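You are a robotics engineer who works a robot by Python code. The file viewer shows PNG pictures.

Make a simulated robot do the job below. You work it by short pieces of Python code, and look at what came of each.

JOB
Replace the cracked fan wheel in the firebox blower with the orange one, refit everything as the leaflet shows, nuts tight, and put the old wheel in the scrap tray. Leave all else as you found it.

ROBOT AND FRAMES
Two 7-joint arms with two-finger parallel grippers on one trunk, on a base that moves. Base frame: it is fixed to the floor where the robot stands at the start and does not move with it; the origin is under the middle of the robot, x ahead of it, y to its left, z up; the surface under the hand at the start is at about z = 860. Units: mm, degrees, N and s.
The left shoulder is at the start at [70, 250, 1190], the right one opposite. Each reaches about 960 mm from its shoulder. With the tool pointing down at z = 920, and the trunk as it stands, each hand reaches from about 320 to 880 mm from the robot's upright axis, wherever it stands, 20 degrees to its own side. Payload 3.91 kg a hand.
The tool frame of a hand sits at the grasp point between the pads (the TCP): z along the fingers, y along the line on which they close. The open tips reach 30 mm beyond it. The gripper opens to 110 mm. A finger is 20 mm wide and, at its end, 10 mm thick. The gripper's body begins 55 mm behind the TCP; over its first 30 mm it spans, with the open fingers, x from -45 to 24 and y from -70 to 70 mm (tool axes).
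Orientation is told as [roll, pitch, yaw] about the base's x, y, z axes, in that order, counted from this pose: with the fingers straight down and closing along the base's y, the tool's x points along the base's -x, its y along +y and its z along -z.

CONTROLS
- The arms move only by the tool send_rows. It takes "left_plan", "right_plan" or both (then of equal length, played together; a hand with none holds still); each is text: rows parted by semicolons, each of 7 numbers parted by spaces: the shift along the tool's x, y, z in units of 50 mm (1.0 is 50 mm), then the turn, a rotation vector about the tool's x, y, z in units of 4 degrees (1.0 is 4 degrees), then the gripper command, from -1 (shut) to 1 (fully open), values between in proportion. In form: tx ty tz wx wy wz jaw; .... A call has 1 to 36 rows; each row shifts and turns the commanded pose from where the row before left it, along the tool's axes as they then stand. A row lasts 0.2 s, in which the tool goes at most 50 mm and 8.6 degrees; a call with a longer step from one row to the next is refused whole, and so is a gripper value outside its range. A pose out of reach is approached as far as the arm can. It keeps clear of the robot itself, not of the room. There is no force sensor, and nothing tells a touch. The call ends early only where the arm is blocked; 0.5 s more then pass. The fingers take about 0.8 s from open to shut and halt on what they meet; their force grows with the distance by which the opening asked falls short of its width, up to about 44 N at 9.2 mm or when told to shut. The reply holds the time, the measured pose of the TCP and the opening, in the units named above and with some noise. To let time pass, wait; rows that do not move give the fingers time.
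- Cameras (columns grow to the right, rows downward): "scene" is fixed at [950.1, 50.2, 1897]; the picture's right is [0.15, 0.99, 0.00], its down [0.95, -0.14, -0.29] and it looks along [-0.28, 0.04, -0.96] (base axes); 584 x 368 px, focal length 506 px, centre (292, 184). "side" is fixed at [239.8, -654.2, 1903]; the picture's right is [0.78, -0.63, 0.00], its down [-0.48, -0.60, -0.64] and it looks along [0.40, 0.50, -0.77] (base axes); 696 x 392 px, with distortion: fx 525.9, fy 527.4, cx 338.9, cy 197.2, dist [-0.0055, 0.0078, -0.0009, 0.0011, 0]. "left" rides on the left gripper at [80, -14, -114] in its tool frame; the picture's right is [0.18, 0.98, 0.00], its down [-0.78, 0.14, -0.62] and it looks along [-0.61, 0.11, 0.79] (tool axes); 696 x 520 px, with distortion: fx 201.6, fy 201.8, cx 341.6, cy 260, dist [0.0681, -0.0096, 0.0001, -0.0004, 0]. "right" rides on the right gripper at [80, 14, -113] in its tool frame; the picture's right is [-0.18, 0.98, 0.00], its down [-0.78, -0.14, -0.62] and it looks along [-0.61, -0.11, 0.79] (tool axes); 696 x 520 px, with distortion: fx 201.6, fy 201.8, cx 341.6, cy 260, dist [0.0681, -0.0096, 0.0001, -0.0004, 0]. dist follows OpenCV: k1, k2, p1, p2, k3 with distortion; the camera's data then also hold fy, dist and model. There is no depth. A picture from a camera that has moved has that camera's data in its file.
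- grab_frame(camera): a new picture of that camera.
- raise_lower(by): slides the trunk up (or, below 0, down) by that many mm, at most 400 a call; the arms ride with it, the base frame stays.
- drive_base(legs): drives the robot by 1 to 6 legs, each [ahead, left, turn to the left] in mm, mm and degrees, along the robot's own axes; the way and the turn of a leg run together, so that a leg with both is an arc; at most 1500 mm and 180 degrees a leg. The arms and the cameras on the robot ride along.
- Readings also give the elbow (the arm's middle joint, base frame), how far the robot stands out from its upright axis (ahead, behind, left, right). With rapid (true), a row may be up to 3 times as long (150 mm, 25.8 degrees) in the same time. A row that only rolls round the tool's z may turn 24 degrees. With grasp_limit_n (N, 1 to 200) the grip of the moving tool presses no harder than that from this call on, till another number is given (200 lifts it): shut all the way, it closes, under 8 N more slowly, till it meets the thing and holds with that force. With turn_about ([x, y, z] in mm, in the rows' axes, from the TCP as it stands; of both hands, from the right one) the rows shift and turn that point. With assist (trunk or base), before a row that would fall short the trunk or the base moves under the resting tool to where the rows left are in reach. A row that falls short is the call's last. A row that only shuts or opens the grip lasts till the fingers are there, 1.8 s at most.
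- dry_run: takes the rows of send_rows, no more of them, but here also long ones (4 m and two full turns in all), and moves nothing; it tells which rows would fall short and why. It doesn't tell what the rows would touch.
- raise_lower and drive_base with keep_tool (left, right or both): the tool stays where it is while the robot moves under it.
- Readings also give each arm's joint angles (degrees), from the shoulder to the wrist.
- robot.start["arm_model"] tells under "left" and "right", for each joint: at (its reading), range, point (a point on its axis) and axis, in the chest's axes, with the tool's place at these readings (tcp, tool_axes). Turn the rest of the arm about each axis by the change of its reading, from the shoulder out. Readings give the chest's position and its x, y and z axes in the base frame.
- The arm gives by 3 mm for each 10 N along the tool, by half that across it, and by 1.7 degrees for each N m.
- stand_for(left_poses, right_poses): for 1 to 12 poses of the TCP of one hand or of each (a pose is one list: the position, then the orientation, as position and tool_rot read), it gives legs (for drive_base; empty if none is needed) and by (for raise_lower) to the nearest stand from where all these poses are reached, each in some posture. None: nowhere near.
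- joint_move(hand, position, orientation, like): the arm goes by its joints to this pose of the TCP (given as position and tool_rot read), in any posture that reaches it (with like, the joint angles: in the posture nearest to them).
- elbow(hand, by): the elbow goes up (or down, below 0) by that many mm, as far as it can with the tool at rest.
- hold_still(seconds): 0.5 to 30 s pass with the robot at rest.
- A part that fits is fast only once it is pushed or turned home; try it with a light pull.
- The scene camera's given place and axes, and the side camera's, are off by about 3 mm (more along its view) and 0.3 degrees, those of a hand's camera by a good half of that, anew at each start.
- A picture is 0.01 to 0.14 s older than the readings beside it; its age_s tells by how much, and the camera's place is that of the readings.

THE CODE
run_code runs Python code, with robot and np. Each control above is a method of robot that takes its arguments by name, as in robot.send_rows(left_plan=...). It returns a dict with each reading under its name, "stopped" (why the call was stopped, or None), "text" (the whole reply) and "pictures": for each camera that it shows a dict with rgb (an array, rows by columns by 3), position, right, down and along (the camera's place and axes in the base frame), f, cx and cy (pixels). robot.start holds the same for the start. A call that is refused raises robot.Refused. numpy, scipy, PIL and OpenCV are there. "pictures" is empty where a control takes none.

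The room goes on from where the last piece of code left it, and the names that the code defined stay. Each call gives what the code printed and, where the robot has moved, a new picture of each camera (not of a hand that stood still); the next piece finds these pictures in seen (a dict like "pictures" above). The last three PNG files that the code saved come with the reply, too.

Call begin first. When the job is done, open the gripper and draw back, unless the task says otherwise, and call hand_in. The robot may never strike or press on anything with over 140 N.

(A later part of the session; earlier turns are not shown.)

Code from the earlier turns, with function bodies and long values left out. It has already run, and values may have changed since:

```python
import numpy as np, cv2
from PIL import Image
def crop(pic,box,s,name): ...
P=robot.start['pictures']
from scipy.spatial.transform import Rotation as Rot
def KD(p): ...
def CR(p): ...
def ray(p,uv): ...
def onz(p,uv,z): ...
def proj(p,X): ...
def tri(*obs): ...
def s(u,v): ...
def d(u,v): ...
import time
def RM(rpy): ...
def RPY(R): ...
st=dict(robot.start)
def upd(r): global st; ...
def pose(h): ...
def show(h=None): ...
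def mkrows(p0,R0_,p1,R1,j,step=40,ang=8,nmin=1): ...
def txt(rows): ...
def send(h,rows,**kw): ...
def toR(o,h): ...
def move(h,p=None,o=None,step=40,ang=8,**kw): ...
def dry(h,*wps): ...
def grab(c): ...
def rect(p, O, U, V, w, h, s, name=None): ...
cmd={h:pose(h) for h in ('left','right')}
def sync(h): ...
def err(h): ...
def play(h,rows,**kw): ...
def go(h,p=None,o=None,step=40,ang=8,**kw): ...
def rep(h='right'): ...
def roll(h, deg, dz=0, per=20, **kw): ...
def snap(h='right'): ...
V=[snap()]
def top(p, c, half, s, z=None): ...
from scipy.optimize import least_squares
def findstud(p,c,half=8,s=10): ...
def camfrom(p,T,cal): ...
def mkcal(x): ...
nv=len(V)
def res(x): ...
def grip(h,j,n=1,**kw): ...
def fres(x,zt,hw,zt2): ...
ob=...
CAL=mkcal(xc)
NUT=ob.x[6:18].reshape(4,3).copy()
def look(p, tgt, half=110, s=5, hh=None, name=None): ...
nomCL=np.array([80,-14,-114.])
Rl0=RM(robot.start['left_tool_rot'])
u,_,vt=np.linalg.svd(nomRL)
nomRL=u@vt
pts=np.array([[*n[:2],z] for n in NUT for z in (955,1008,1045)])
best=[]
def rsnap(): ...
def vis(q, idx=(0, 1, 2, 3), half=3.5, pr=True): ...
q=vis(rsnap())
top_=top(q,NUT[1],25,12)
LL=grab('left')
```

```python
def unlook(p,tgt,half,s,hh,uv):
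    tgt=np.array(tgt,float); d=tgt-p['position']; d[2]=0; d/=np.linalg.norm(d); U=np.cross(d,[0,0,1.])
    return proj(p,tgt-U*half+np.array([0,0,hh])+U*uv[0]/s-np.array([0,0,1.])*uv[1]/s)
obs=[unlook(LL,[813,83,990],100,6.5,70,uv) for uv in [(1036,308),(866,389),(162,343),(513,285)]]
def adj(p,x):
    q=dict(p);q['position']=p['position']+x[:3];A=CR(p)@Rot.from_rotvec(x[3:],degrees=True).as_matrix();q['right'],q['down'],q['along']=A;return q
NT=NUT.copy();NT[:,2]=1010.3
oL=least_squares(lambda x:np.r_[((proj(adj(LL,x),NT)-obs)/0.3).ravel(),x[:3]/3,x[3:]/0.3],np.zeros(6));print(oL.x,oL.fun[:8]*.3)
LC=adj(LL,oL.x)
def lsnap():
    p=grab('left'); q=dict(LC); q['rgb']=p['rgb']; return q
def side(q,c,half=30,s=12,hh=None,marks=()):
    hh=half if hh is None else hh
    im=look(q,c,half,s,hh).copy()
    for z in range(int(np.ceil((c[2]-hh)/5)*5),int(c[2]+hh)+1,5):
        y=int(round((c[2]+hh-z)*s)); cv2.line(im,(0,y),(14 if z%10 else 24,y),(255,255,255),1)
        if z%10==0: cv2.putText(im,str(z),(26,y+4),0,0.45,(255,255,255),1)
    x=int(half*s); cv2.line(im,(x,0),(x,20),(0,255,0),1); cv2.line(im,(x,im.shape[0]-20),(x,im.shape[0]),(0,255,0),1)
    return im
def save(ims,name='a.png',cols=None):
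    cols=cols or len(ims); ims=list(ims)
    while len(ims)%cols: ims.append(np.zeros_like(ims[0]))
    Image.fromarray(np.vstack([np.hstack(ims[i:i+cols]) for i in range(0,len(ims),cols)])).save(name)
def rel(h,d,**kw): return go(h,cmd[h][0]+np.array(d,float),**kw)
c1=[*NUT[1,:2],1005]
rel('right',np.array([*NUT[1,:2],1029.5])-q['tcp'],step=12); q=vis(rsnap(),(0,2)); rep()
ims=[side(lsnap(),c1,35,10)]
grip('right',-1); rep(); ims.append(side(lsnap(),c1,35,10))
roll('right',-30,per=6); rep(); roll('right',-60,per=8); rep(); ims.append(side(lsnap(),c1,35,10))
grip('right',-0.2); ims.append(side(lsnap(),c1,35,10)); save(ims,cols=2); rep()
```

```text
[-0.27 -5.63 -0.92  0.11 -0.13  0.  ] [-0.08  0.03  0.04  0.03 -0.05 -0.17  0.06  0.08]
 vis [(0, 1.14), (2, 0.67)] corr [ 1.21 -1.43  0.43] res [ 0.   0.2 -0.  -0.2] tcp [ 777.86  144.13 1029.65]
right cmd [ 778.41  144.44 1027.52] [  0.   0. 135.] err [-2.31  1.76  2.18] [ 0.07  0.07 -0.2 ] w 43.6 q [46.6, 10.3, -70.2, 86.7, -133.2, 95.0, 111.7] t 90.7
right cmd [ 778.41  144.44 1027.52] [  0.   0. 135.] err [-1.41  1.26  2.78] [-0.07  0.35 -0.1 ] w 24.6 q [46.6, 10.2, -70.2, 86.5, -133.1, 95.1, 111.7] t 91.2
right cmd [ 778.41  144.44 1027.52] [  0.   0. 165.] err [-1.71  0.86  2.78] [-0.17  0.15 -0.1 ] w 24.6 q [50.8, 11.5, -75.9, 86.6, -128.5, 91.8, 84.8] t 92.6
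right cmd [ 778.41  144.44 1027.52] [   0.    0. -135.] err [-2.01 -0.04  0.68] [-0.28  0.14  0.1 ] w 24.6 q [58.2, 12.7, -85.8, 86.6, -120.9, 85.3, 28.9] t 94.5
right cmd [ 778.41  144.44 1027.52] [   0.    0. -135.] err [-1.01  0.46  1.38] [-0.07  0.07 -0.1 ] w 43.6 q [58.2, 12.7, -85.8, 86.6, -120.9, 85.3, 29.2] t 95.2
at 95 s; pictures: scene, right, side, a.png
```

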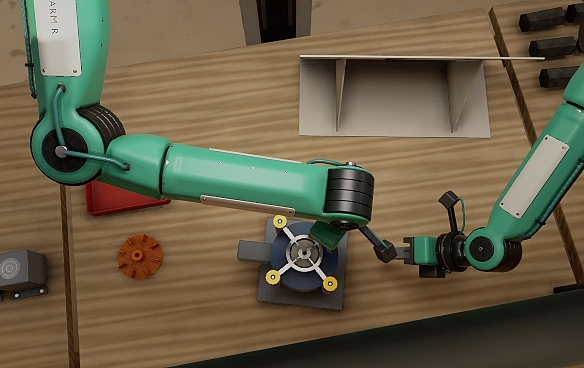

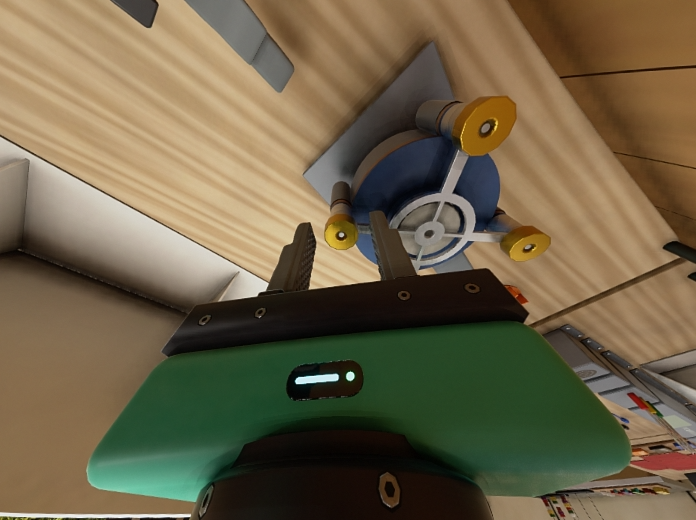

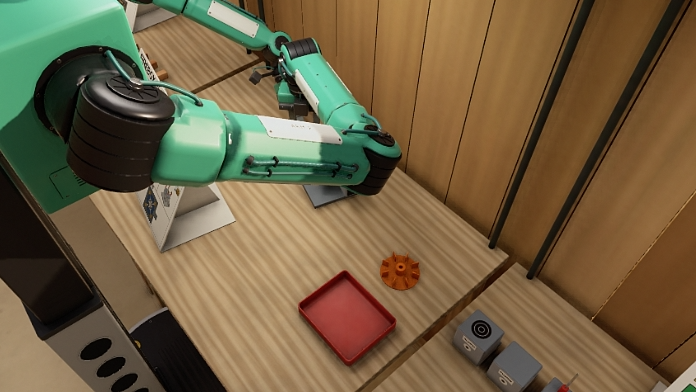

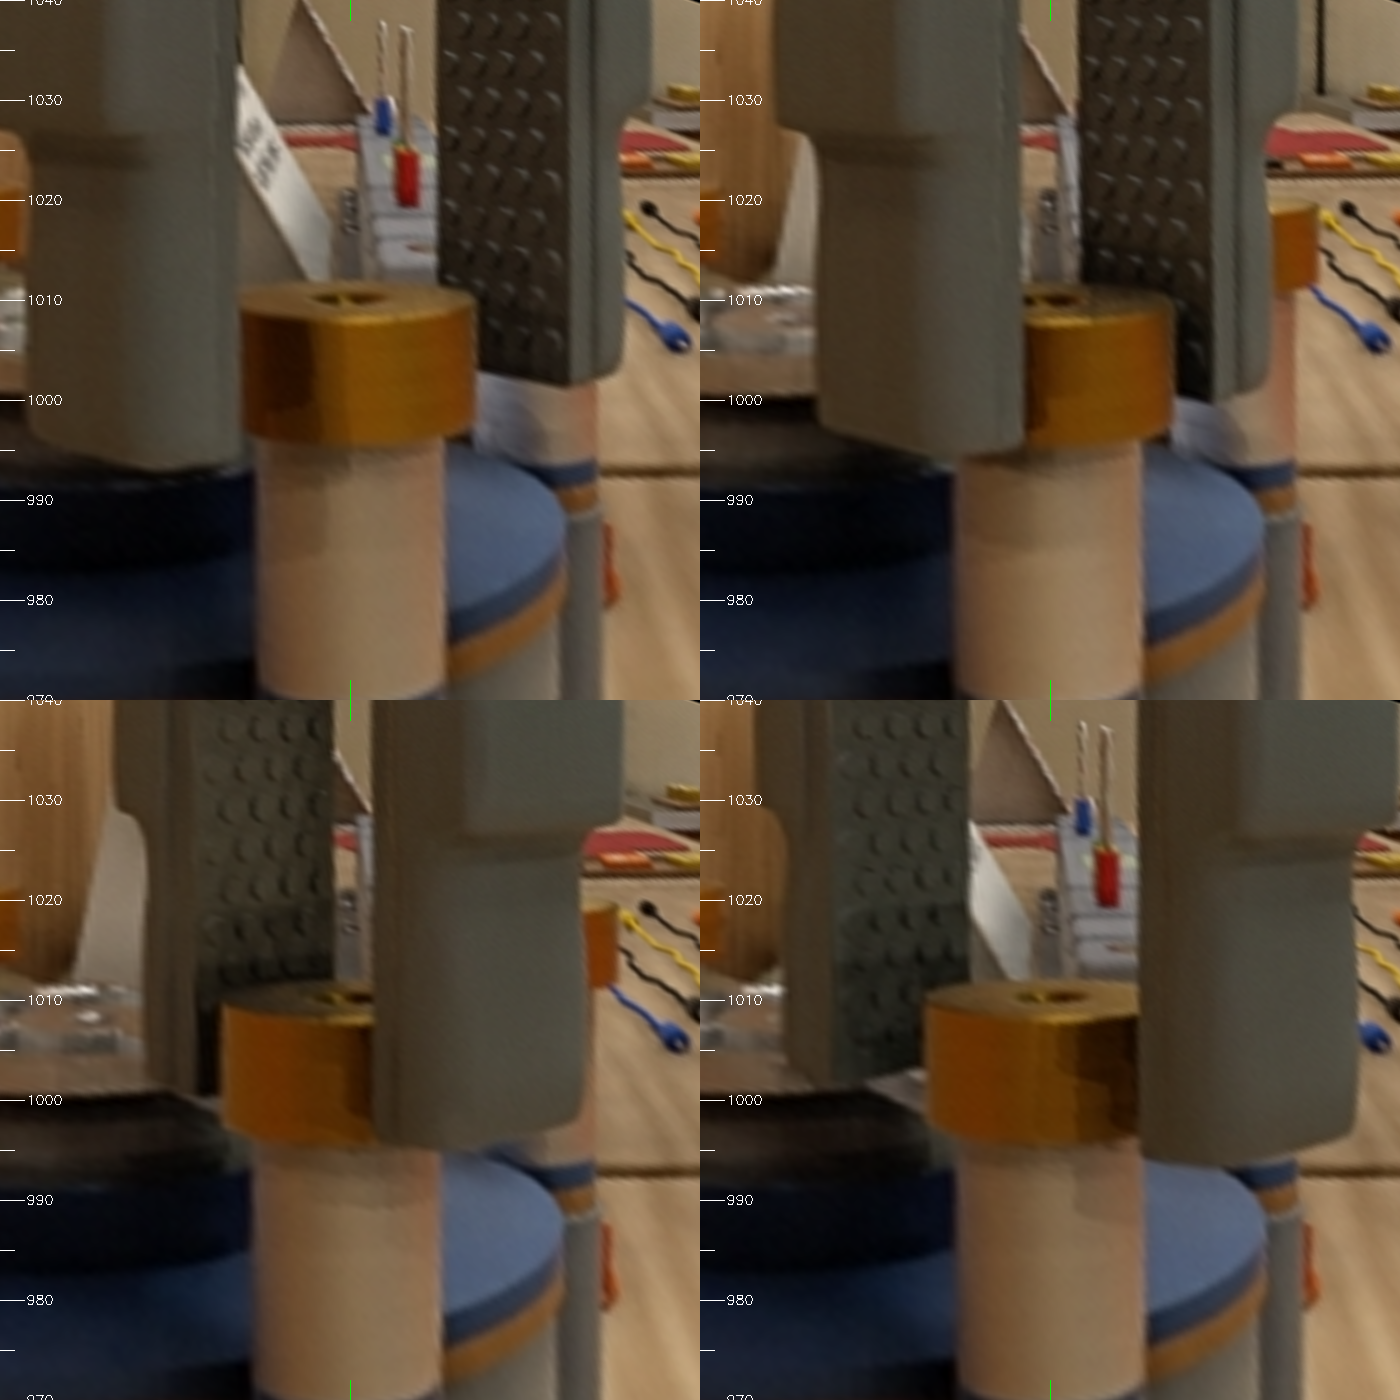

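```python
ims=[side(lsnap(),c1,22,14)]
grip('right',-1); roll('right',-150,dz=-0.5,per=8); rep(); grip('right',-0.3); ims.append(side(lsnap(),c1,22,14))
roll('right',270,per=20); rep(); q=vis(rsnap(),(0,2))
grip('right',-1); roll('right',-270,dz=-1,per=8); rep(); grip('right',-0.3)
roll('right',90,per=20); ims.append(side(lsnap(),c1,22,14)); rep()
q=vis(rsnap(),(0,2,3))
ims.append(cv2.resize(top(q,NUT[1],22,14),ims[0].shape[:2]))
save(ims,cols=2)
```

```text
right cmd [ 778.41  144.44 1028.02] [ 0.  0. 15.] err [-0.91  0.06  1.68] [-0.1  -0.03  0.1 ] w 24.4 q [71.9, 11.6, -104.1, 86.9, -107.8, 72.1, -114.6] t 100.2
right cmd [ 778.41  144.44 1028.02] [  0.   0. 105.] err [-1.11  1.36  0.78] [ 0.03 -0.1  -0.2 ] w 38.3 q [43.4, 9.1, -65.8, 87.0, -137.4, 97.8, 139.2] t 104.0
 vis [(0, 0.8), (2, 0.51)] corr [ 0.38 -1.86  1.57] res [ 0.  -0.1 -0.   0.1] tcp [ 777.73  143.07 1030.58]
right cmd [ 778.41  144.44 1029.02] [ 0.  0. 15.] err [-0.91 -0.04  1.98] [-0.03  0.1  -0.1 ] w 24.5 q [72.5, 11.5, -104.5, 86.9, -107.3, 71.7, -114.4] t 111.7
right cmd [ 778.41  144.44 1029.02] [  0.   0. -75.] err [-0.01 -1.84  1.08] [-0.01  0.41 -0.3 ] w 38.7 q [64.8, 12.8, -94.4, 86.5, -114.3, 79.1, -27.7] t 113.6
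at 114 s; pictures: scene, right, side, a.png
```

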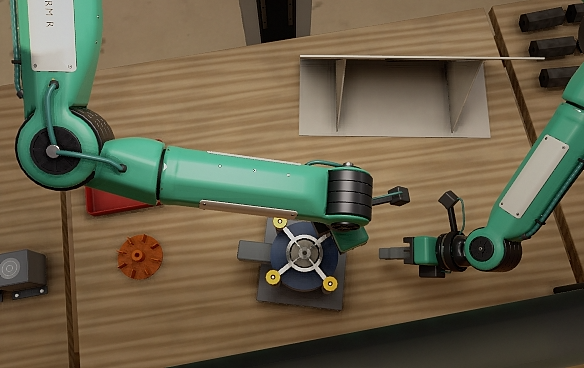

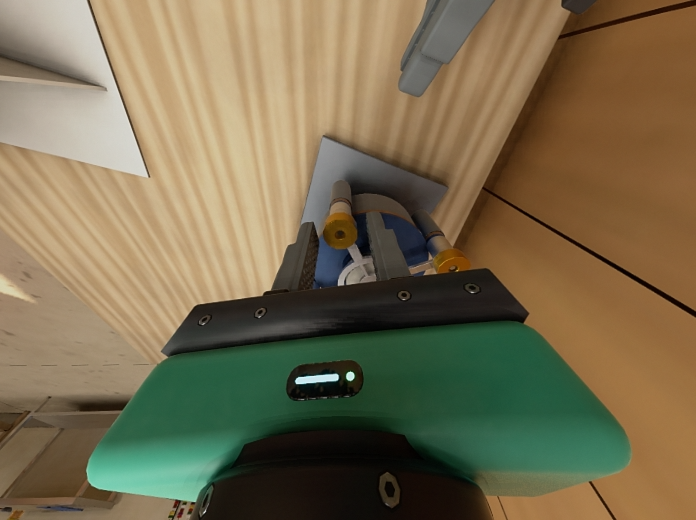

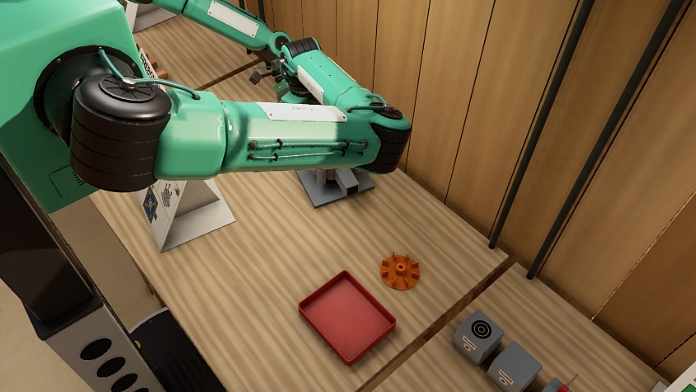

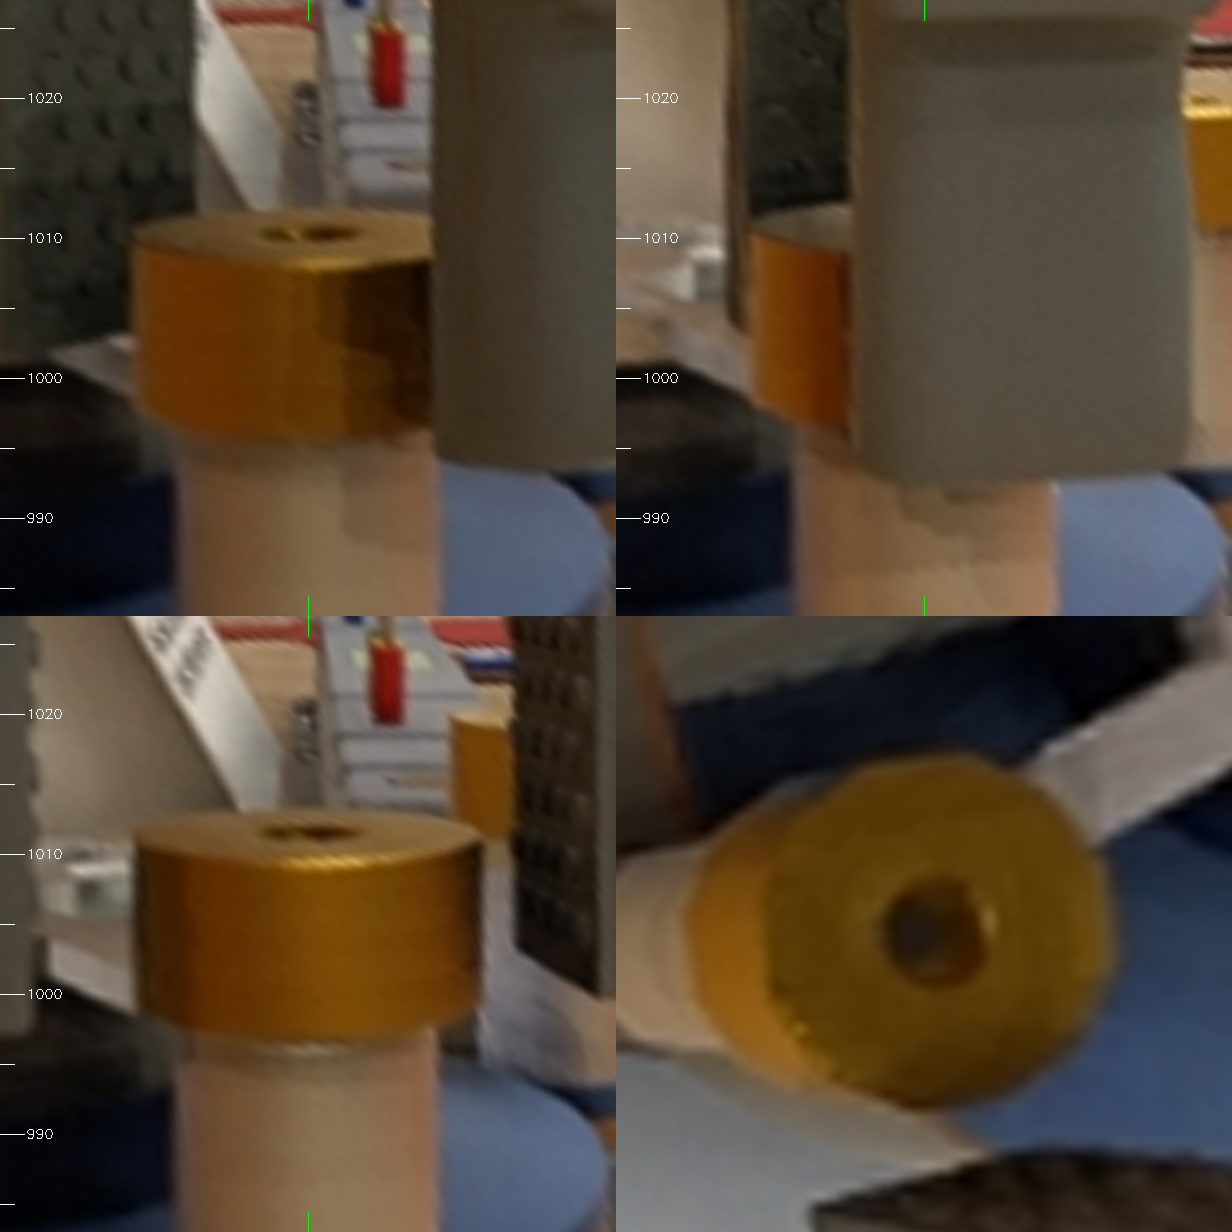

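```python
OFF=np.array([-1.0,-0.2,1.6])   # true minus commanded, running estimate
def yaw(): return RPY(cmd['right'][1])[2]
def rollto(y,per=20):
    # tool yaw in the range 100..400, which keeps joint 7 inside its travel
    cur=(yaw()-60)%360+60; y=(y-60)%360+60
    if abs(y-cur)>0.01: roll('right',cur-y,per=per)
def at(p,step=15): return go('right',np.array(p,float)-OFF,step=step)
def learn(q,k=0.4):
    global OFF
    OFF=OFF+k*(q['tcp']-cmd['right'][0]-OFF)
turns={0:0,1:510/360,2:0,3:0}; NB=996.5
def unstroke(i,test=True,ims=None):
    z=NB+min(turns[i],12)*1.0+2.5+30
    rollto(105); at([*NUT[i,:2],z]); q=rsnap(); learn(q)
    e=q['tcp']-[*NUT[i,:2],z]
    grip('right',-1); w0=st['right_gripper_width']
    roll('right',-180,per=15); rel('right',[0,0,0.5]); 
    if ims is not None: ims.append(side(lsnap(),[*NUT[i,:2],1010],22,7))
    roll('right',-90,per=15); turns[i]+=0.75
    w1=st['right_gripper_width']; dz=0
    if test:
        a=rsnap()['tcp']; rel('right',[0,0,4.5]); b=rsnap()['tcp']; dz=b[2]-a[2]
    print('nut',i,'turns %.2f'%turns[i],'e',e,'w',w0,w1,'pull dz %.1f'%dz,'t',st['time'])
    if dz>2.8: return True
    if test: rel('right',[0,0,-4.5])
    grip('right',-0.3); return False
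t0=time.time(); ims=[]
for k in range(4):
    if unstroke(1,True,ims): print('free?'); break
ims.append(side(lsnap(),[*NUT[1,:2],1010],22,7)); save(ims,cols=4); print(time.time()-t0,OFF)
```

```text
nut 1 turns 2.17 e [-1.02  0.82 -0.87] w 24.7 24.2 pull dz 0.1 t 122.1
nut 1 turns 2.92 e [ 0.66 -0.32 -2.51] w 24.5 24.5 pull dz 0.0 t 132.4
nut 1 turns 3.67 e [-0.08  1.69  0.06] w 24.7 24.7 pull dz -0.0 t 143.4
nut 1 turns 4.42 e [ 0.91 -1.45 -0.19] w 24.6 24.6 pull dz 3.0 t 154.0
free?
67.26099872589111 [-0.81  0.1   0.19]
at 154 s; pictures: scene, right, side, a.png
```

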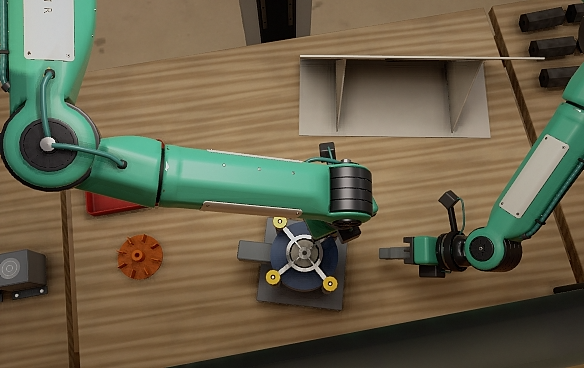

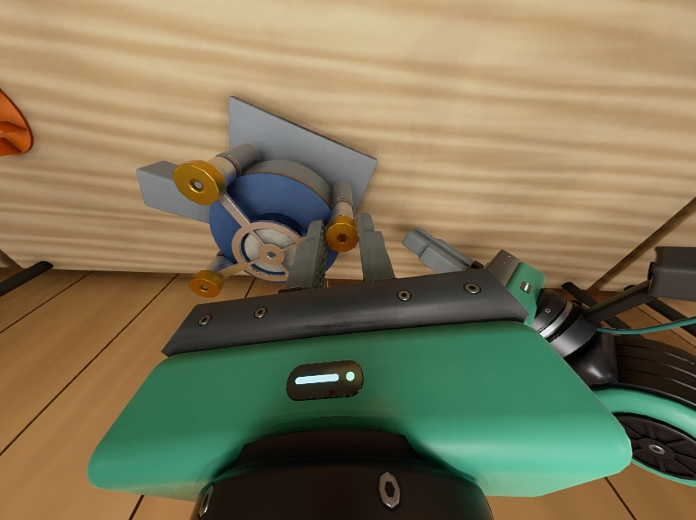

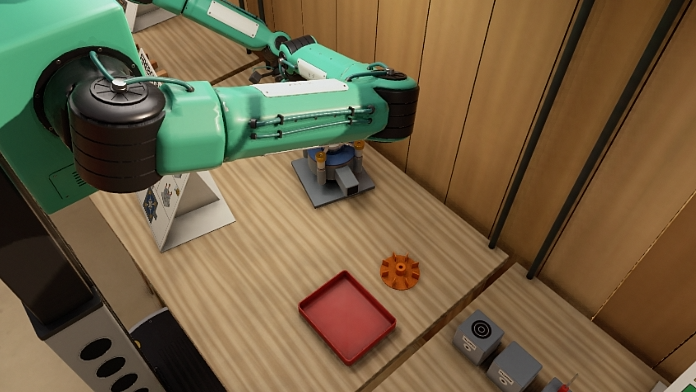

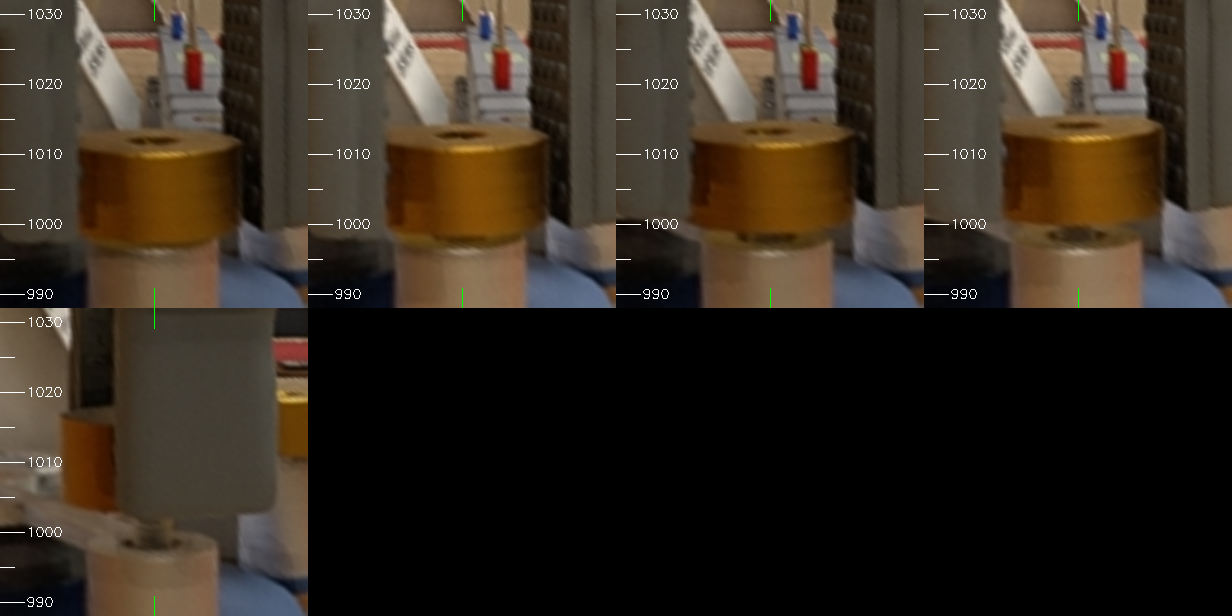

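```python
a=lsnap(); rel('right',[0,0,-4.5]); b=lsnap(); rep()
A_=side(a,[813,83,960],100,6,65);B_=side(b,[813,83,960],100,6,65)
save([A_,B_],cols=1)
save([np.dstack([A_.mean(2),B_.mean(2),B_.mean(2)]).astype('u1')],'b.png')
```

```text
right cmd [ 779.07  142.46 1032.9 ] [ 0.  0. 15.] err [-4.47  1.04 -0.1 ] [ 0.07  0.12 -0.  ] w 24.6 q [73.4, 11.6, -105.6, 87.4, -106.4, 70.9, -114.2] t 154.6
at 155 s; pictures: scene, side, a.png, b.png
```

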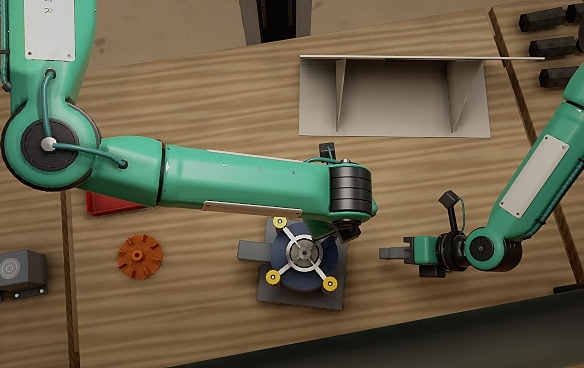

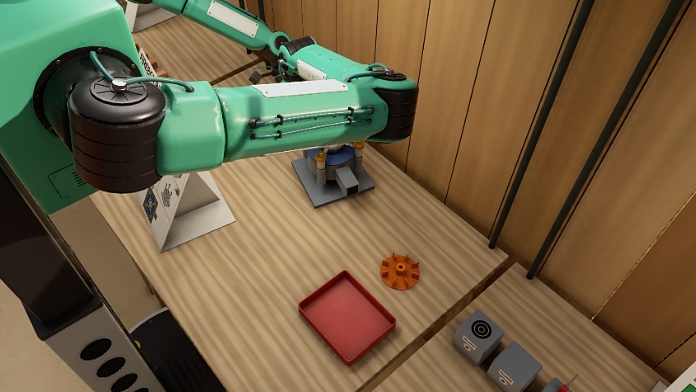

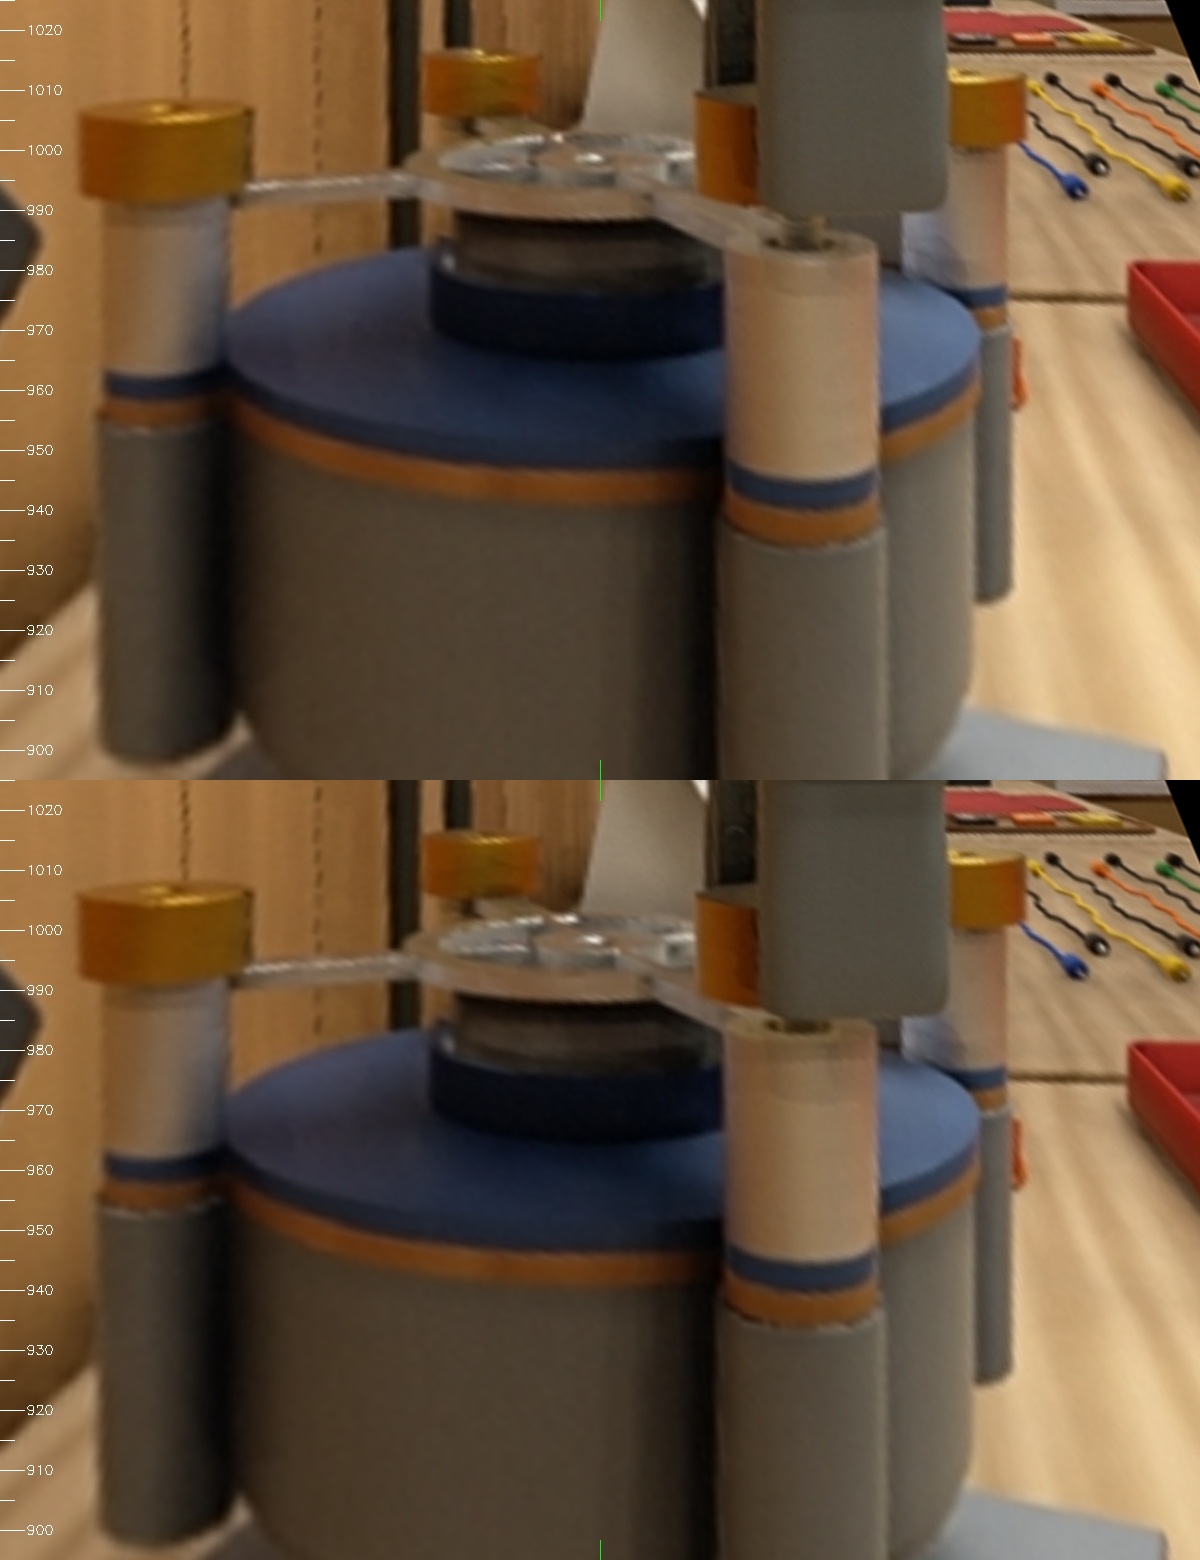

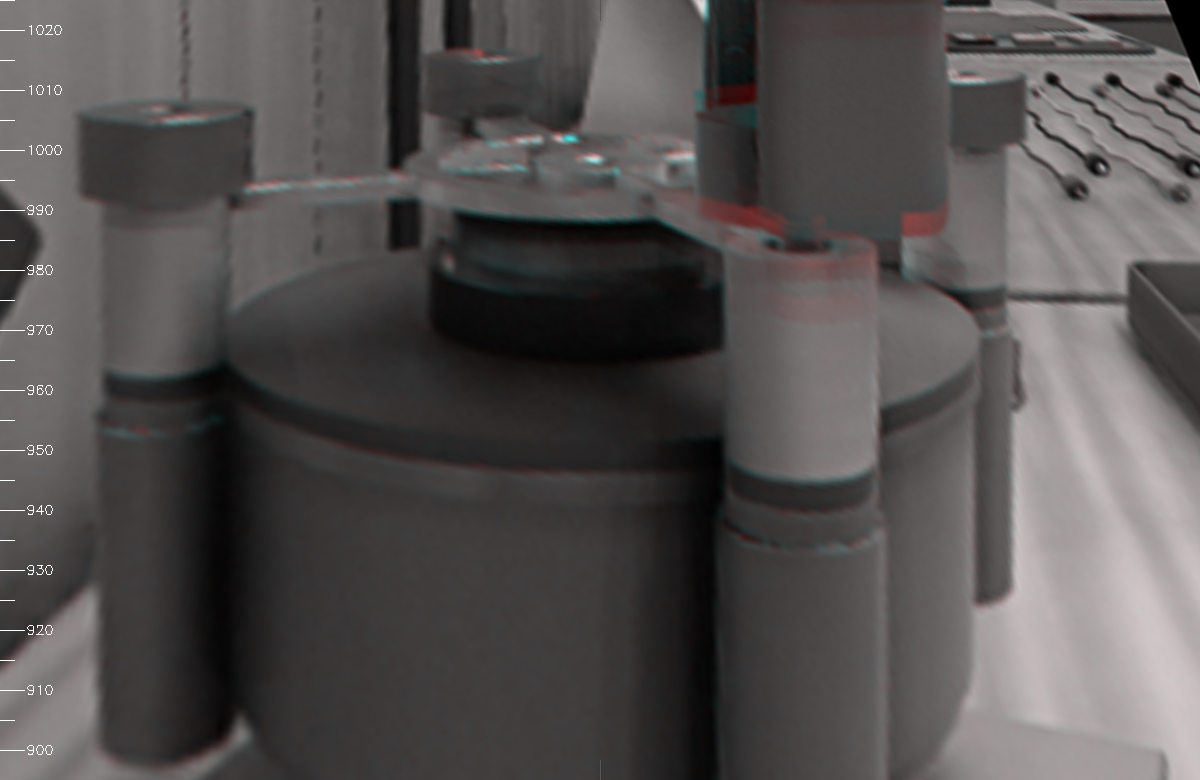

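```python
rel('right',[0,0,8],step=4); rel('right',[0,0,12],step=6); rollto(270); rep()
l=lsnap(); q=rsnap(); print(q['tcp']); save([side(l,[*NUT[1,:2],1018],30,12), cv2.resize(np.ascontiguousarray(q['rgb'][180:270,297:387]),(720,720),interpolation=cv2.INTER_CUBIC)])
Dv=ob.x[18:-3].reshape(nv,6)
VC=[camfrom(V[i],(V[i]['meas'][0]+Dv[i,:3],Rot.from_rotvec(Dv[i,3:],degrees=True).as_matrix()@V[i]['meas'][1]),CAL) for i in range(nv)]
e1=(NUT[2]-NUT[1]+NUT[3]-NUT[0]);e1/=np.linalg.norm(e1);e2=np.cross([0,0,1.],e1);print(np.degrees(np.arctan2(e1[1],e1[0])))
ims=[]
for i in (2,3,9,15,10,11):
    ims.append(top(VC[i],[813,83,870],130,2))
save(ims,'b.png',3)
```

```text
right cmd [ 779.07  142.46 1052.9 ] [  0.   0. -90.] err [-0.47  1.14 -0.5 ] [ 0.   0.  -0.2] w 24.6 q [66.6, 13.5, -93.8, 89.0, -113.1, 80.8, -11.6] t 157.8
[ 779.46  143.18 1052.35]
-14.89499926113419
at 158 s; pictures: scene, right, side, a.png, b.png
```

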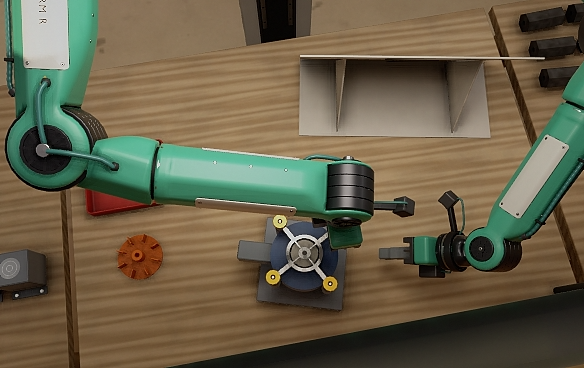

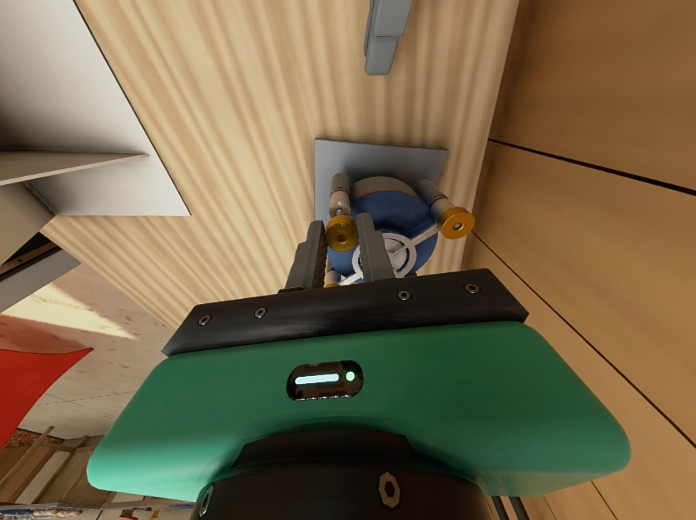

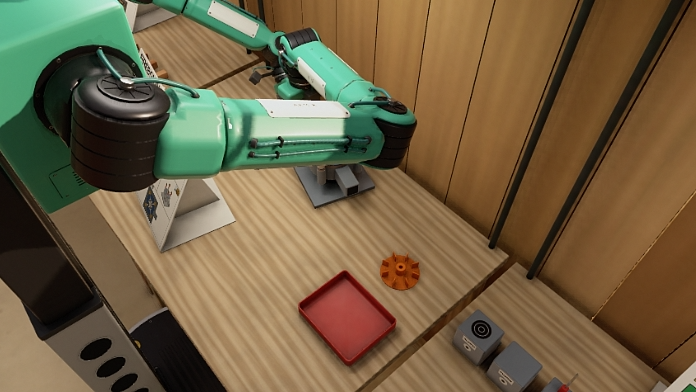

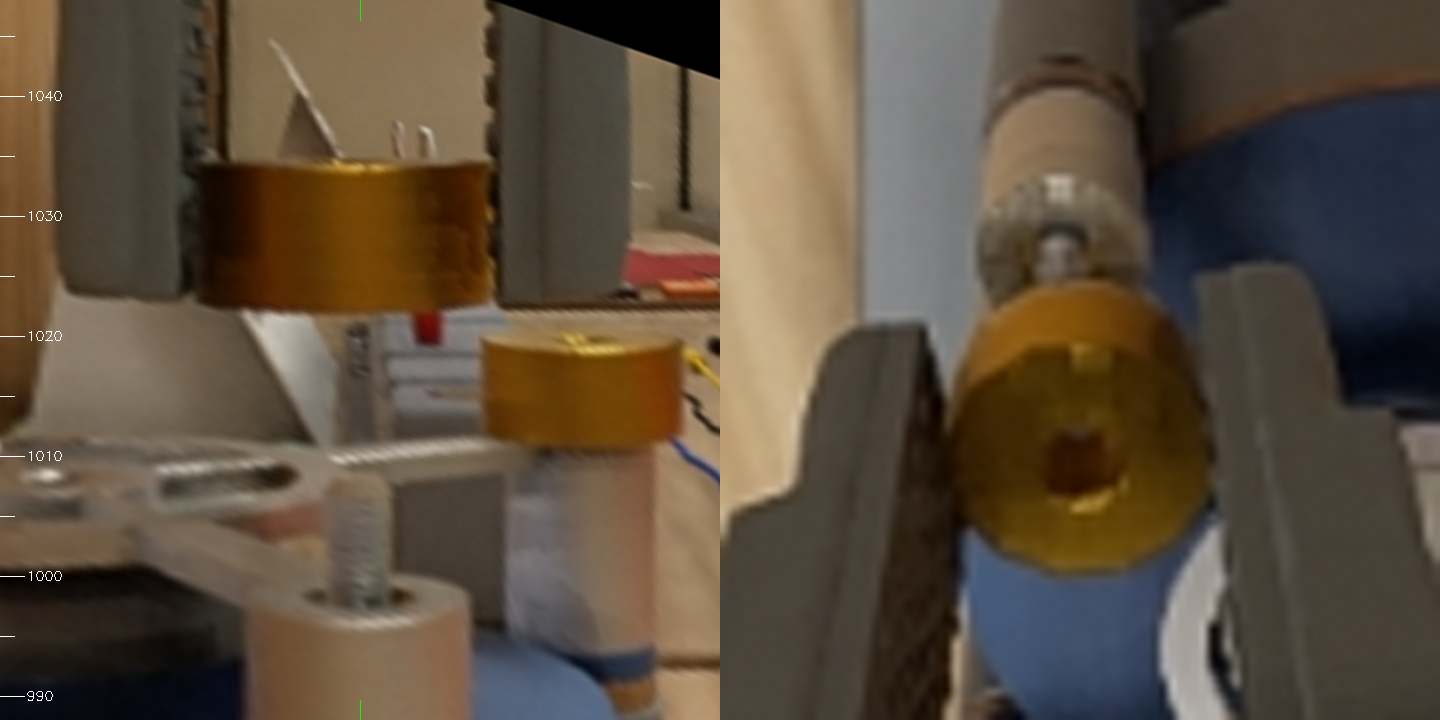

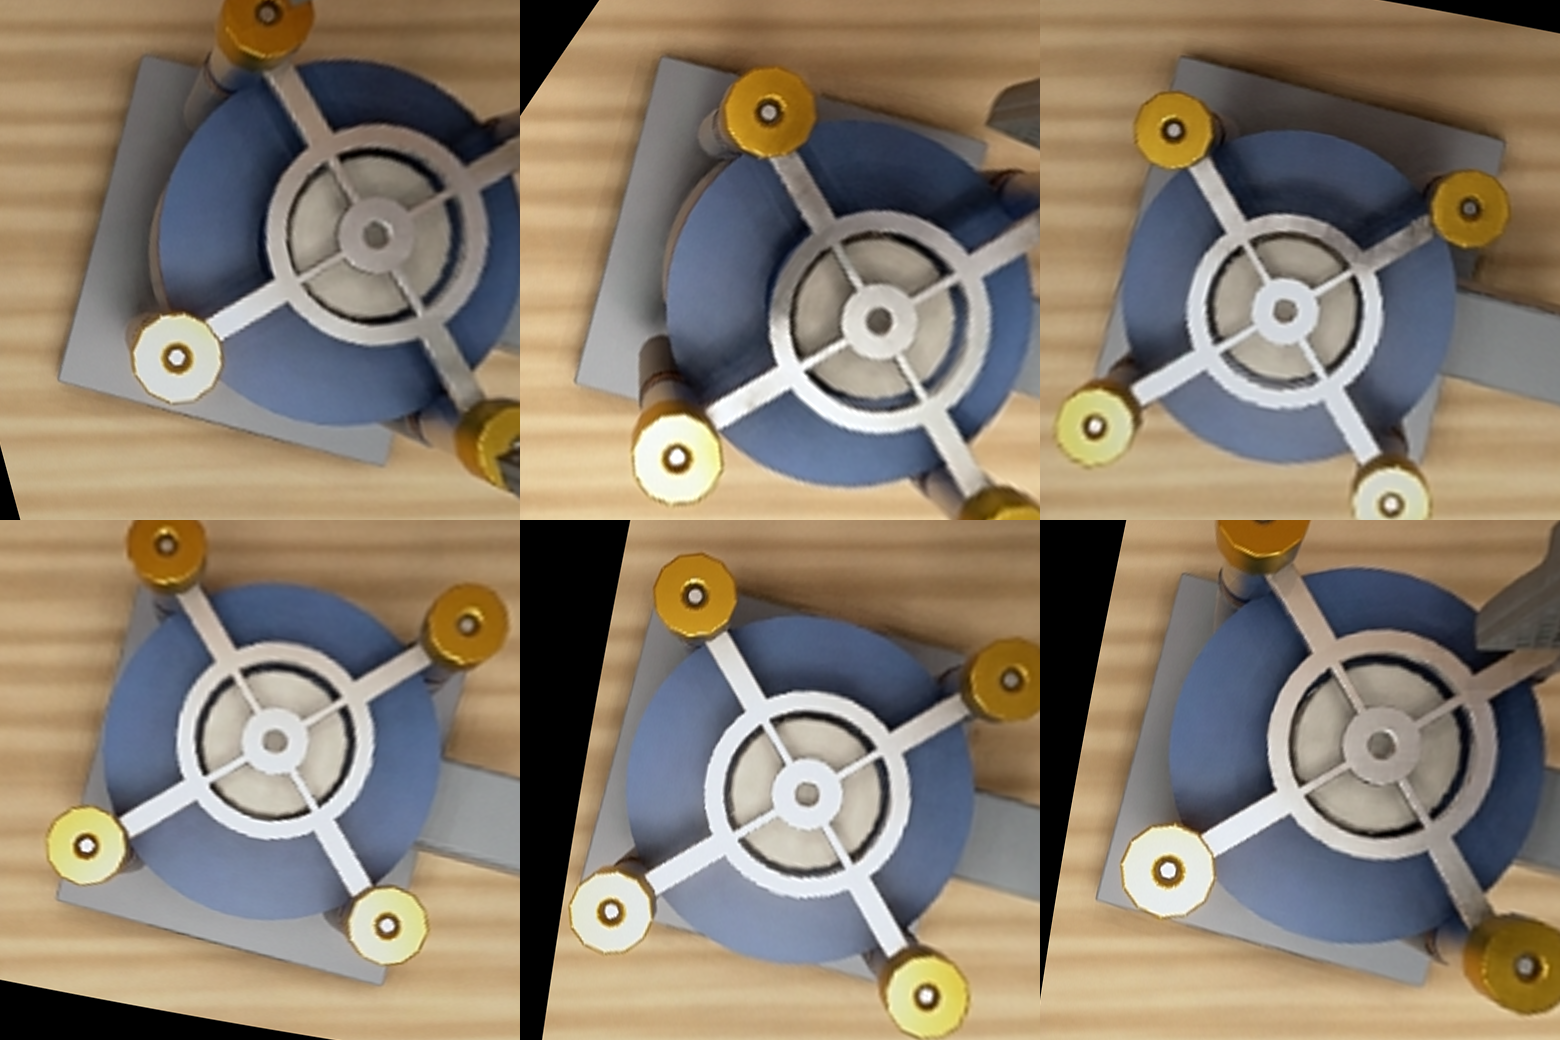

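```python
def px2w(c,half,s,u,v): return np.array([c[0]+half-v/s,c[1]+half-u/s,c[2]])
cc=[813,83,870]
obsA=[(VC[i],proj(VC[i],px2w(cc,130,2,u,v))) for i,(u,v) in [(2,(59,381)),(3,(576-520,382)),(15,(57,899-520)),(11,(1098-1040,899-520))]]
obsB=[(VC[i],proj(VC[i],px2w(cc,130,2,u,v))) for i,(u,v) in [(2,(142,56)),(3,(661-520,56)),(9,(1183-1040,56)),(11,(1183-1040,573-520))]]
obsC=[(VC[i],proj(VC[i],px2w(cc,130,2,u,v))) for i,(u,v) in [(2,(384,465)),(15,(384,983-520)),(11,(1423-1040,986-520))]]
print(tri(*obsA),tri(*obsB),tri(*obsC))
cA=tri(*obsA)[0]
save([side(lsnap(),[cA[0],cA[1],866],20,14)],'b.png')
rel('right',[0,0,25]); rollto(105)
at([655,215,1075],step=40); at([655,215,930],step=40); q=rsnap(); learn(q); rep()
save([top(q,[655,215,862],60,6)])
```

```text
(array([753.62, 183.62, 874.57]), array([0.63, 0.91, 0.21, 0.55])) (array([915.11, 141.85, 870.88]), array([0.46, 0.73, 0.55, 1.  ])) (array([711.01,  21.68, 871.45]), array([0.11, 0.83, 0.73]))
right cmd [655.81 214.9  929.81] [  0.   0. 105.] err [-0.61  1.4  -0.51] [-0.05 -0.22 -0.4 ] w 24.6 q [37.9, 3.9, -83.0, 84.8, -142.2, 87.1, 154.2] t 163.3
at 163 s; pictures: scene, right, side, b.png, a.png
```

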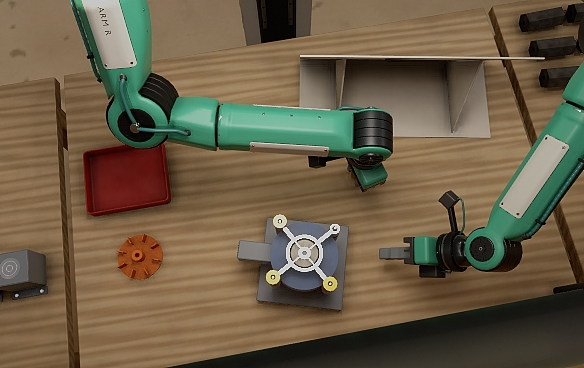

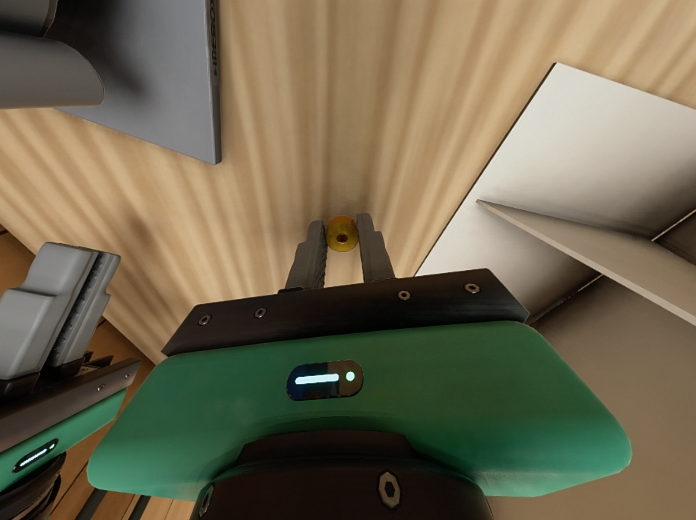

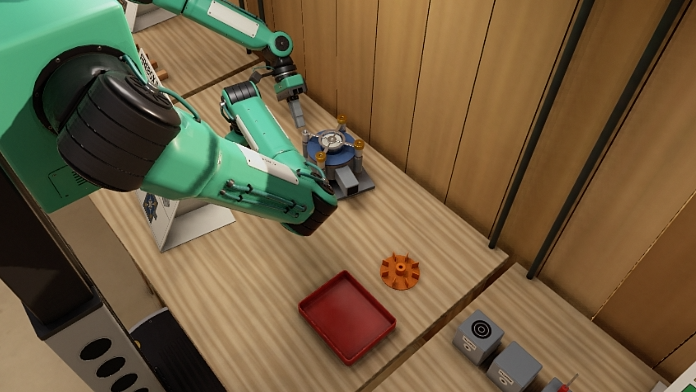

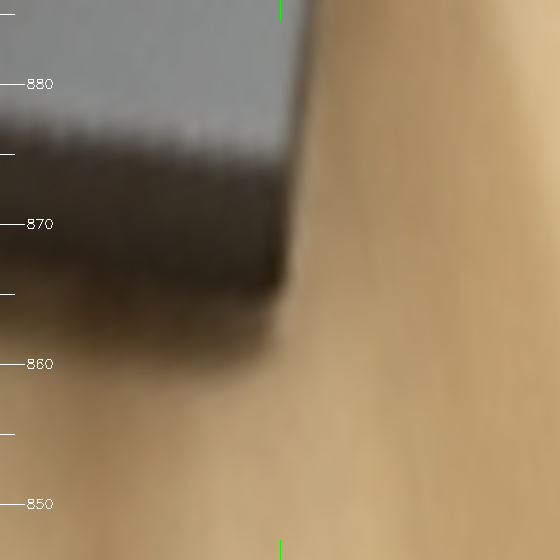

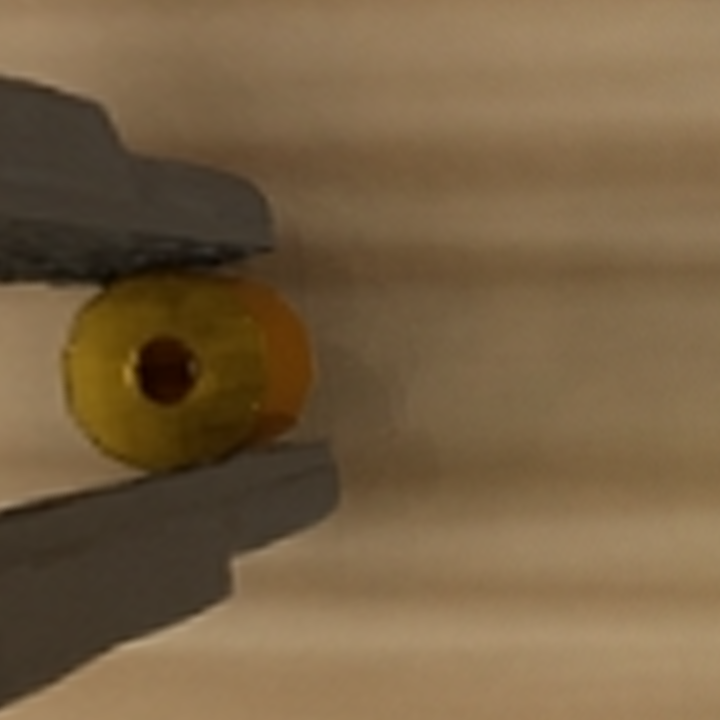

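```python
at([655,215,900],step=15); q=rsnap(); learn(q); print(q['tcp'])
for z in (895,893,891.5):
    at([655,215,z],step=3); q=rsnap(); print(z,q['tcp'],OFF)
grip('right',-0.2); q=rsnap(); print(q['tcp']); a=top(q,[655,215,874],25,12)
at([655,215,940]); q2=rsnap(); save([a,top(q2,[655,215,874],25,12)])
```

```text
[655.27 216.67 899.59]
895 [655.35 214.42 894.58] [-0.34  1.17 -0.23]
893 [655.8  215.52 892.88] [-0.34  1.17 -0.23]
891.5 [655.13 214.21 891.45] [-0.34  1.17 -0.23]
[654.91 214.24 891.52]
at 167 s; pictures: scene, right, side, a.png
```

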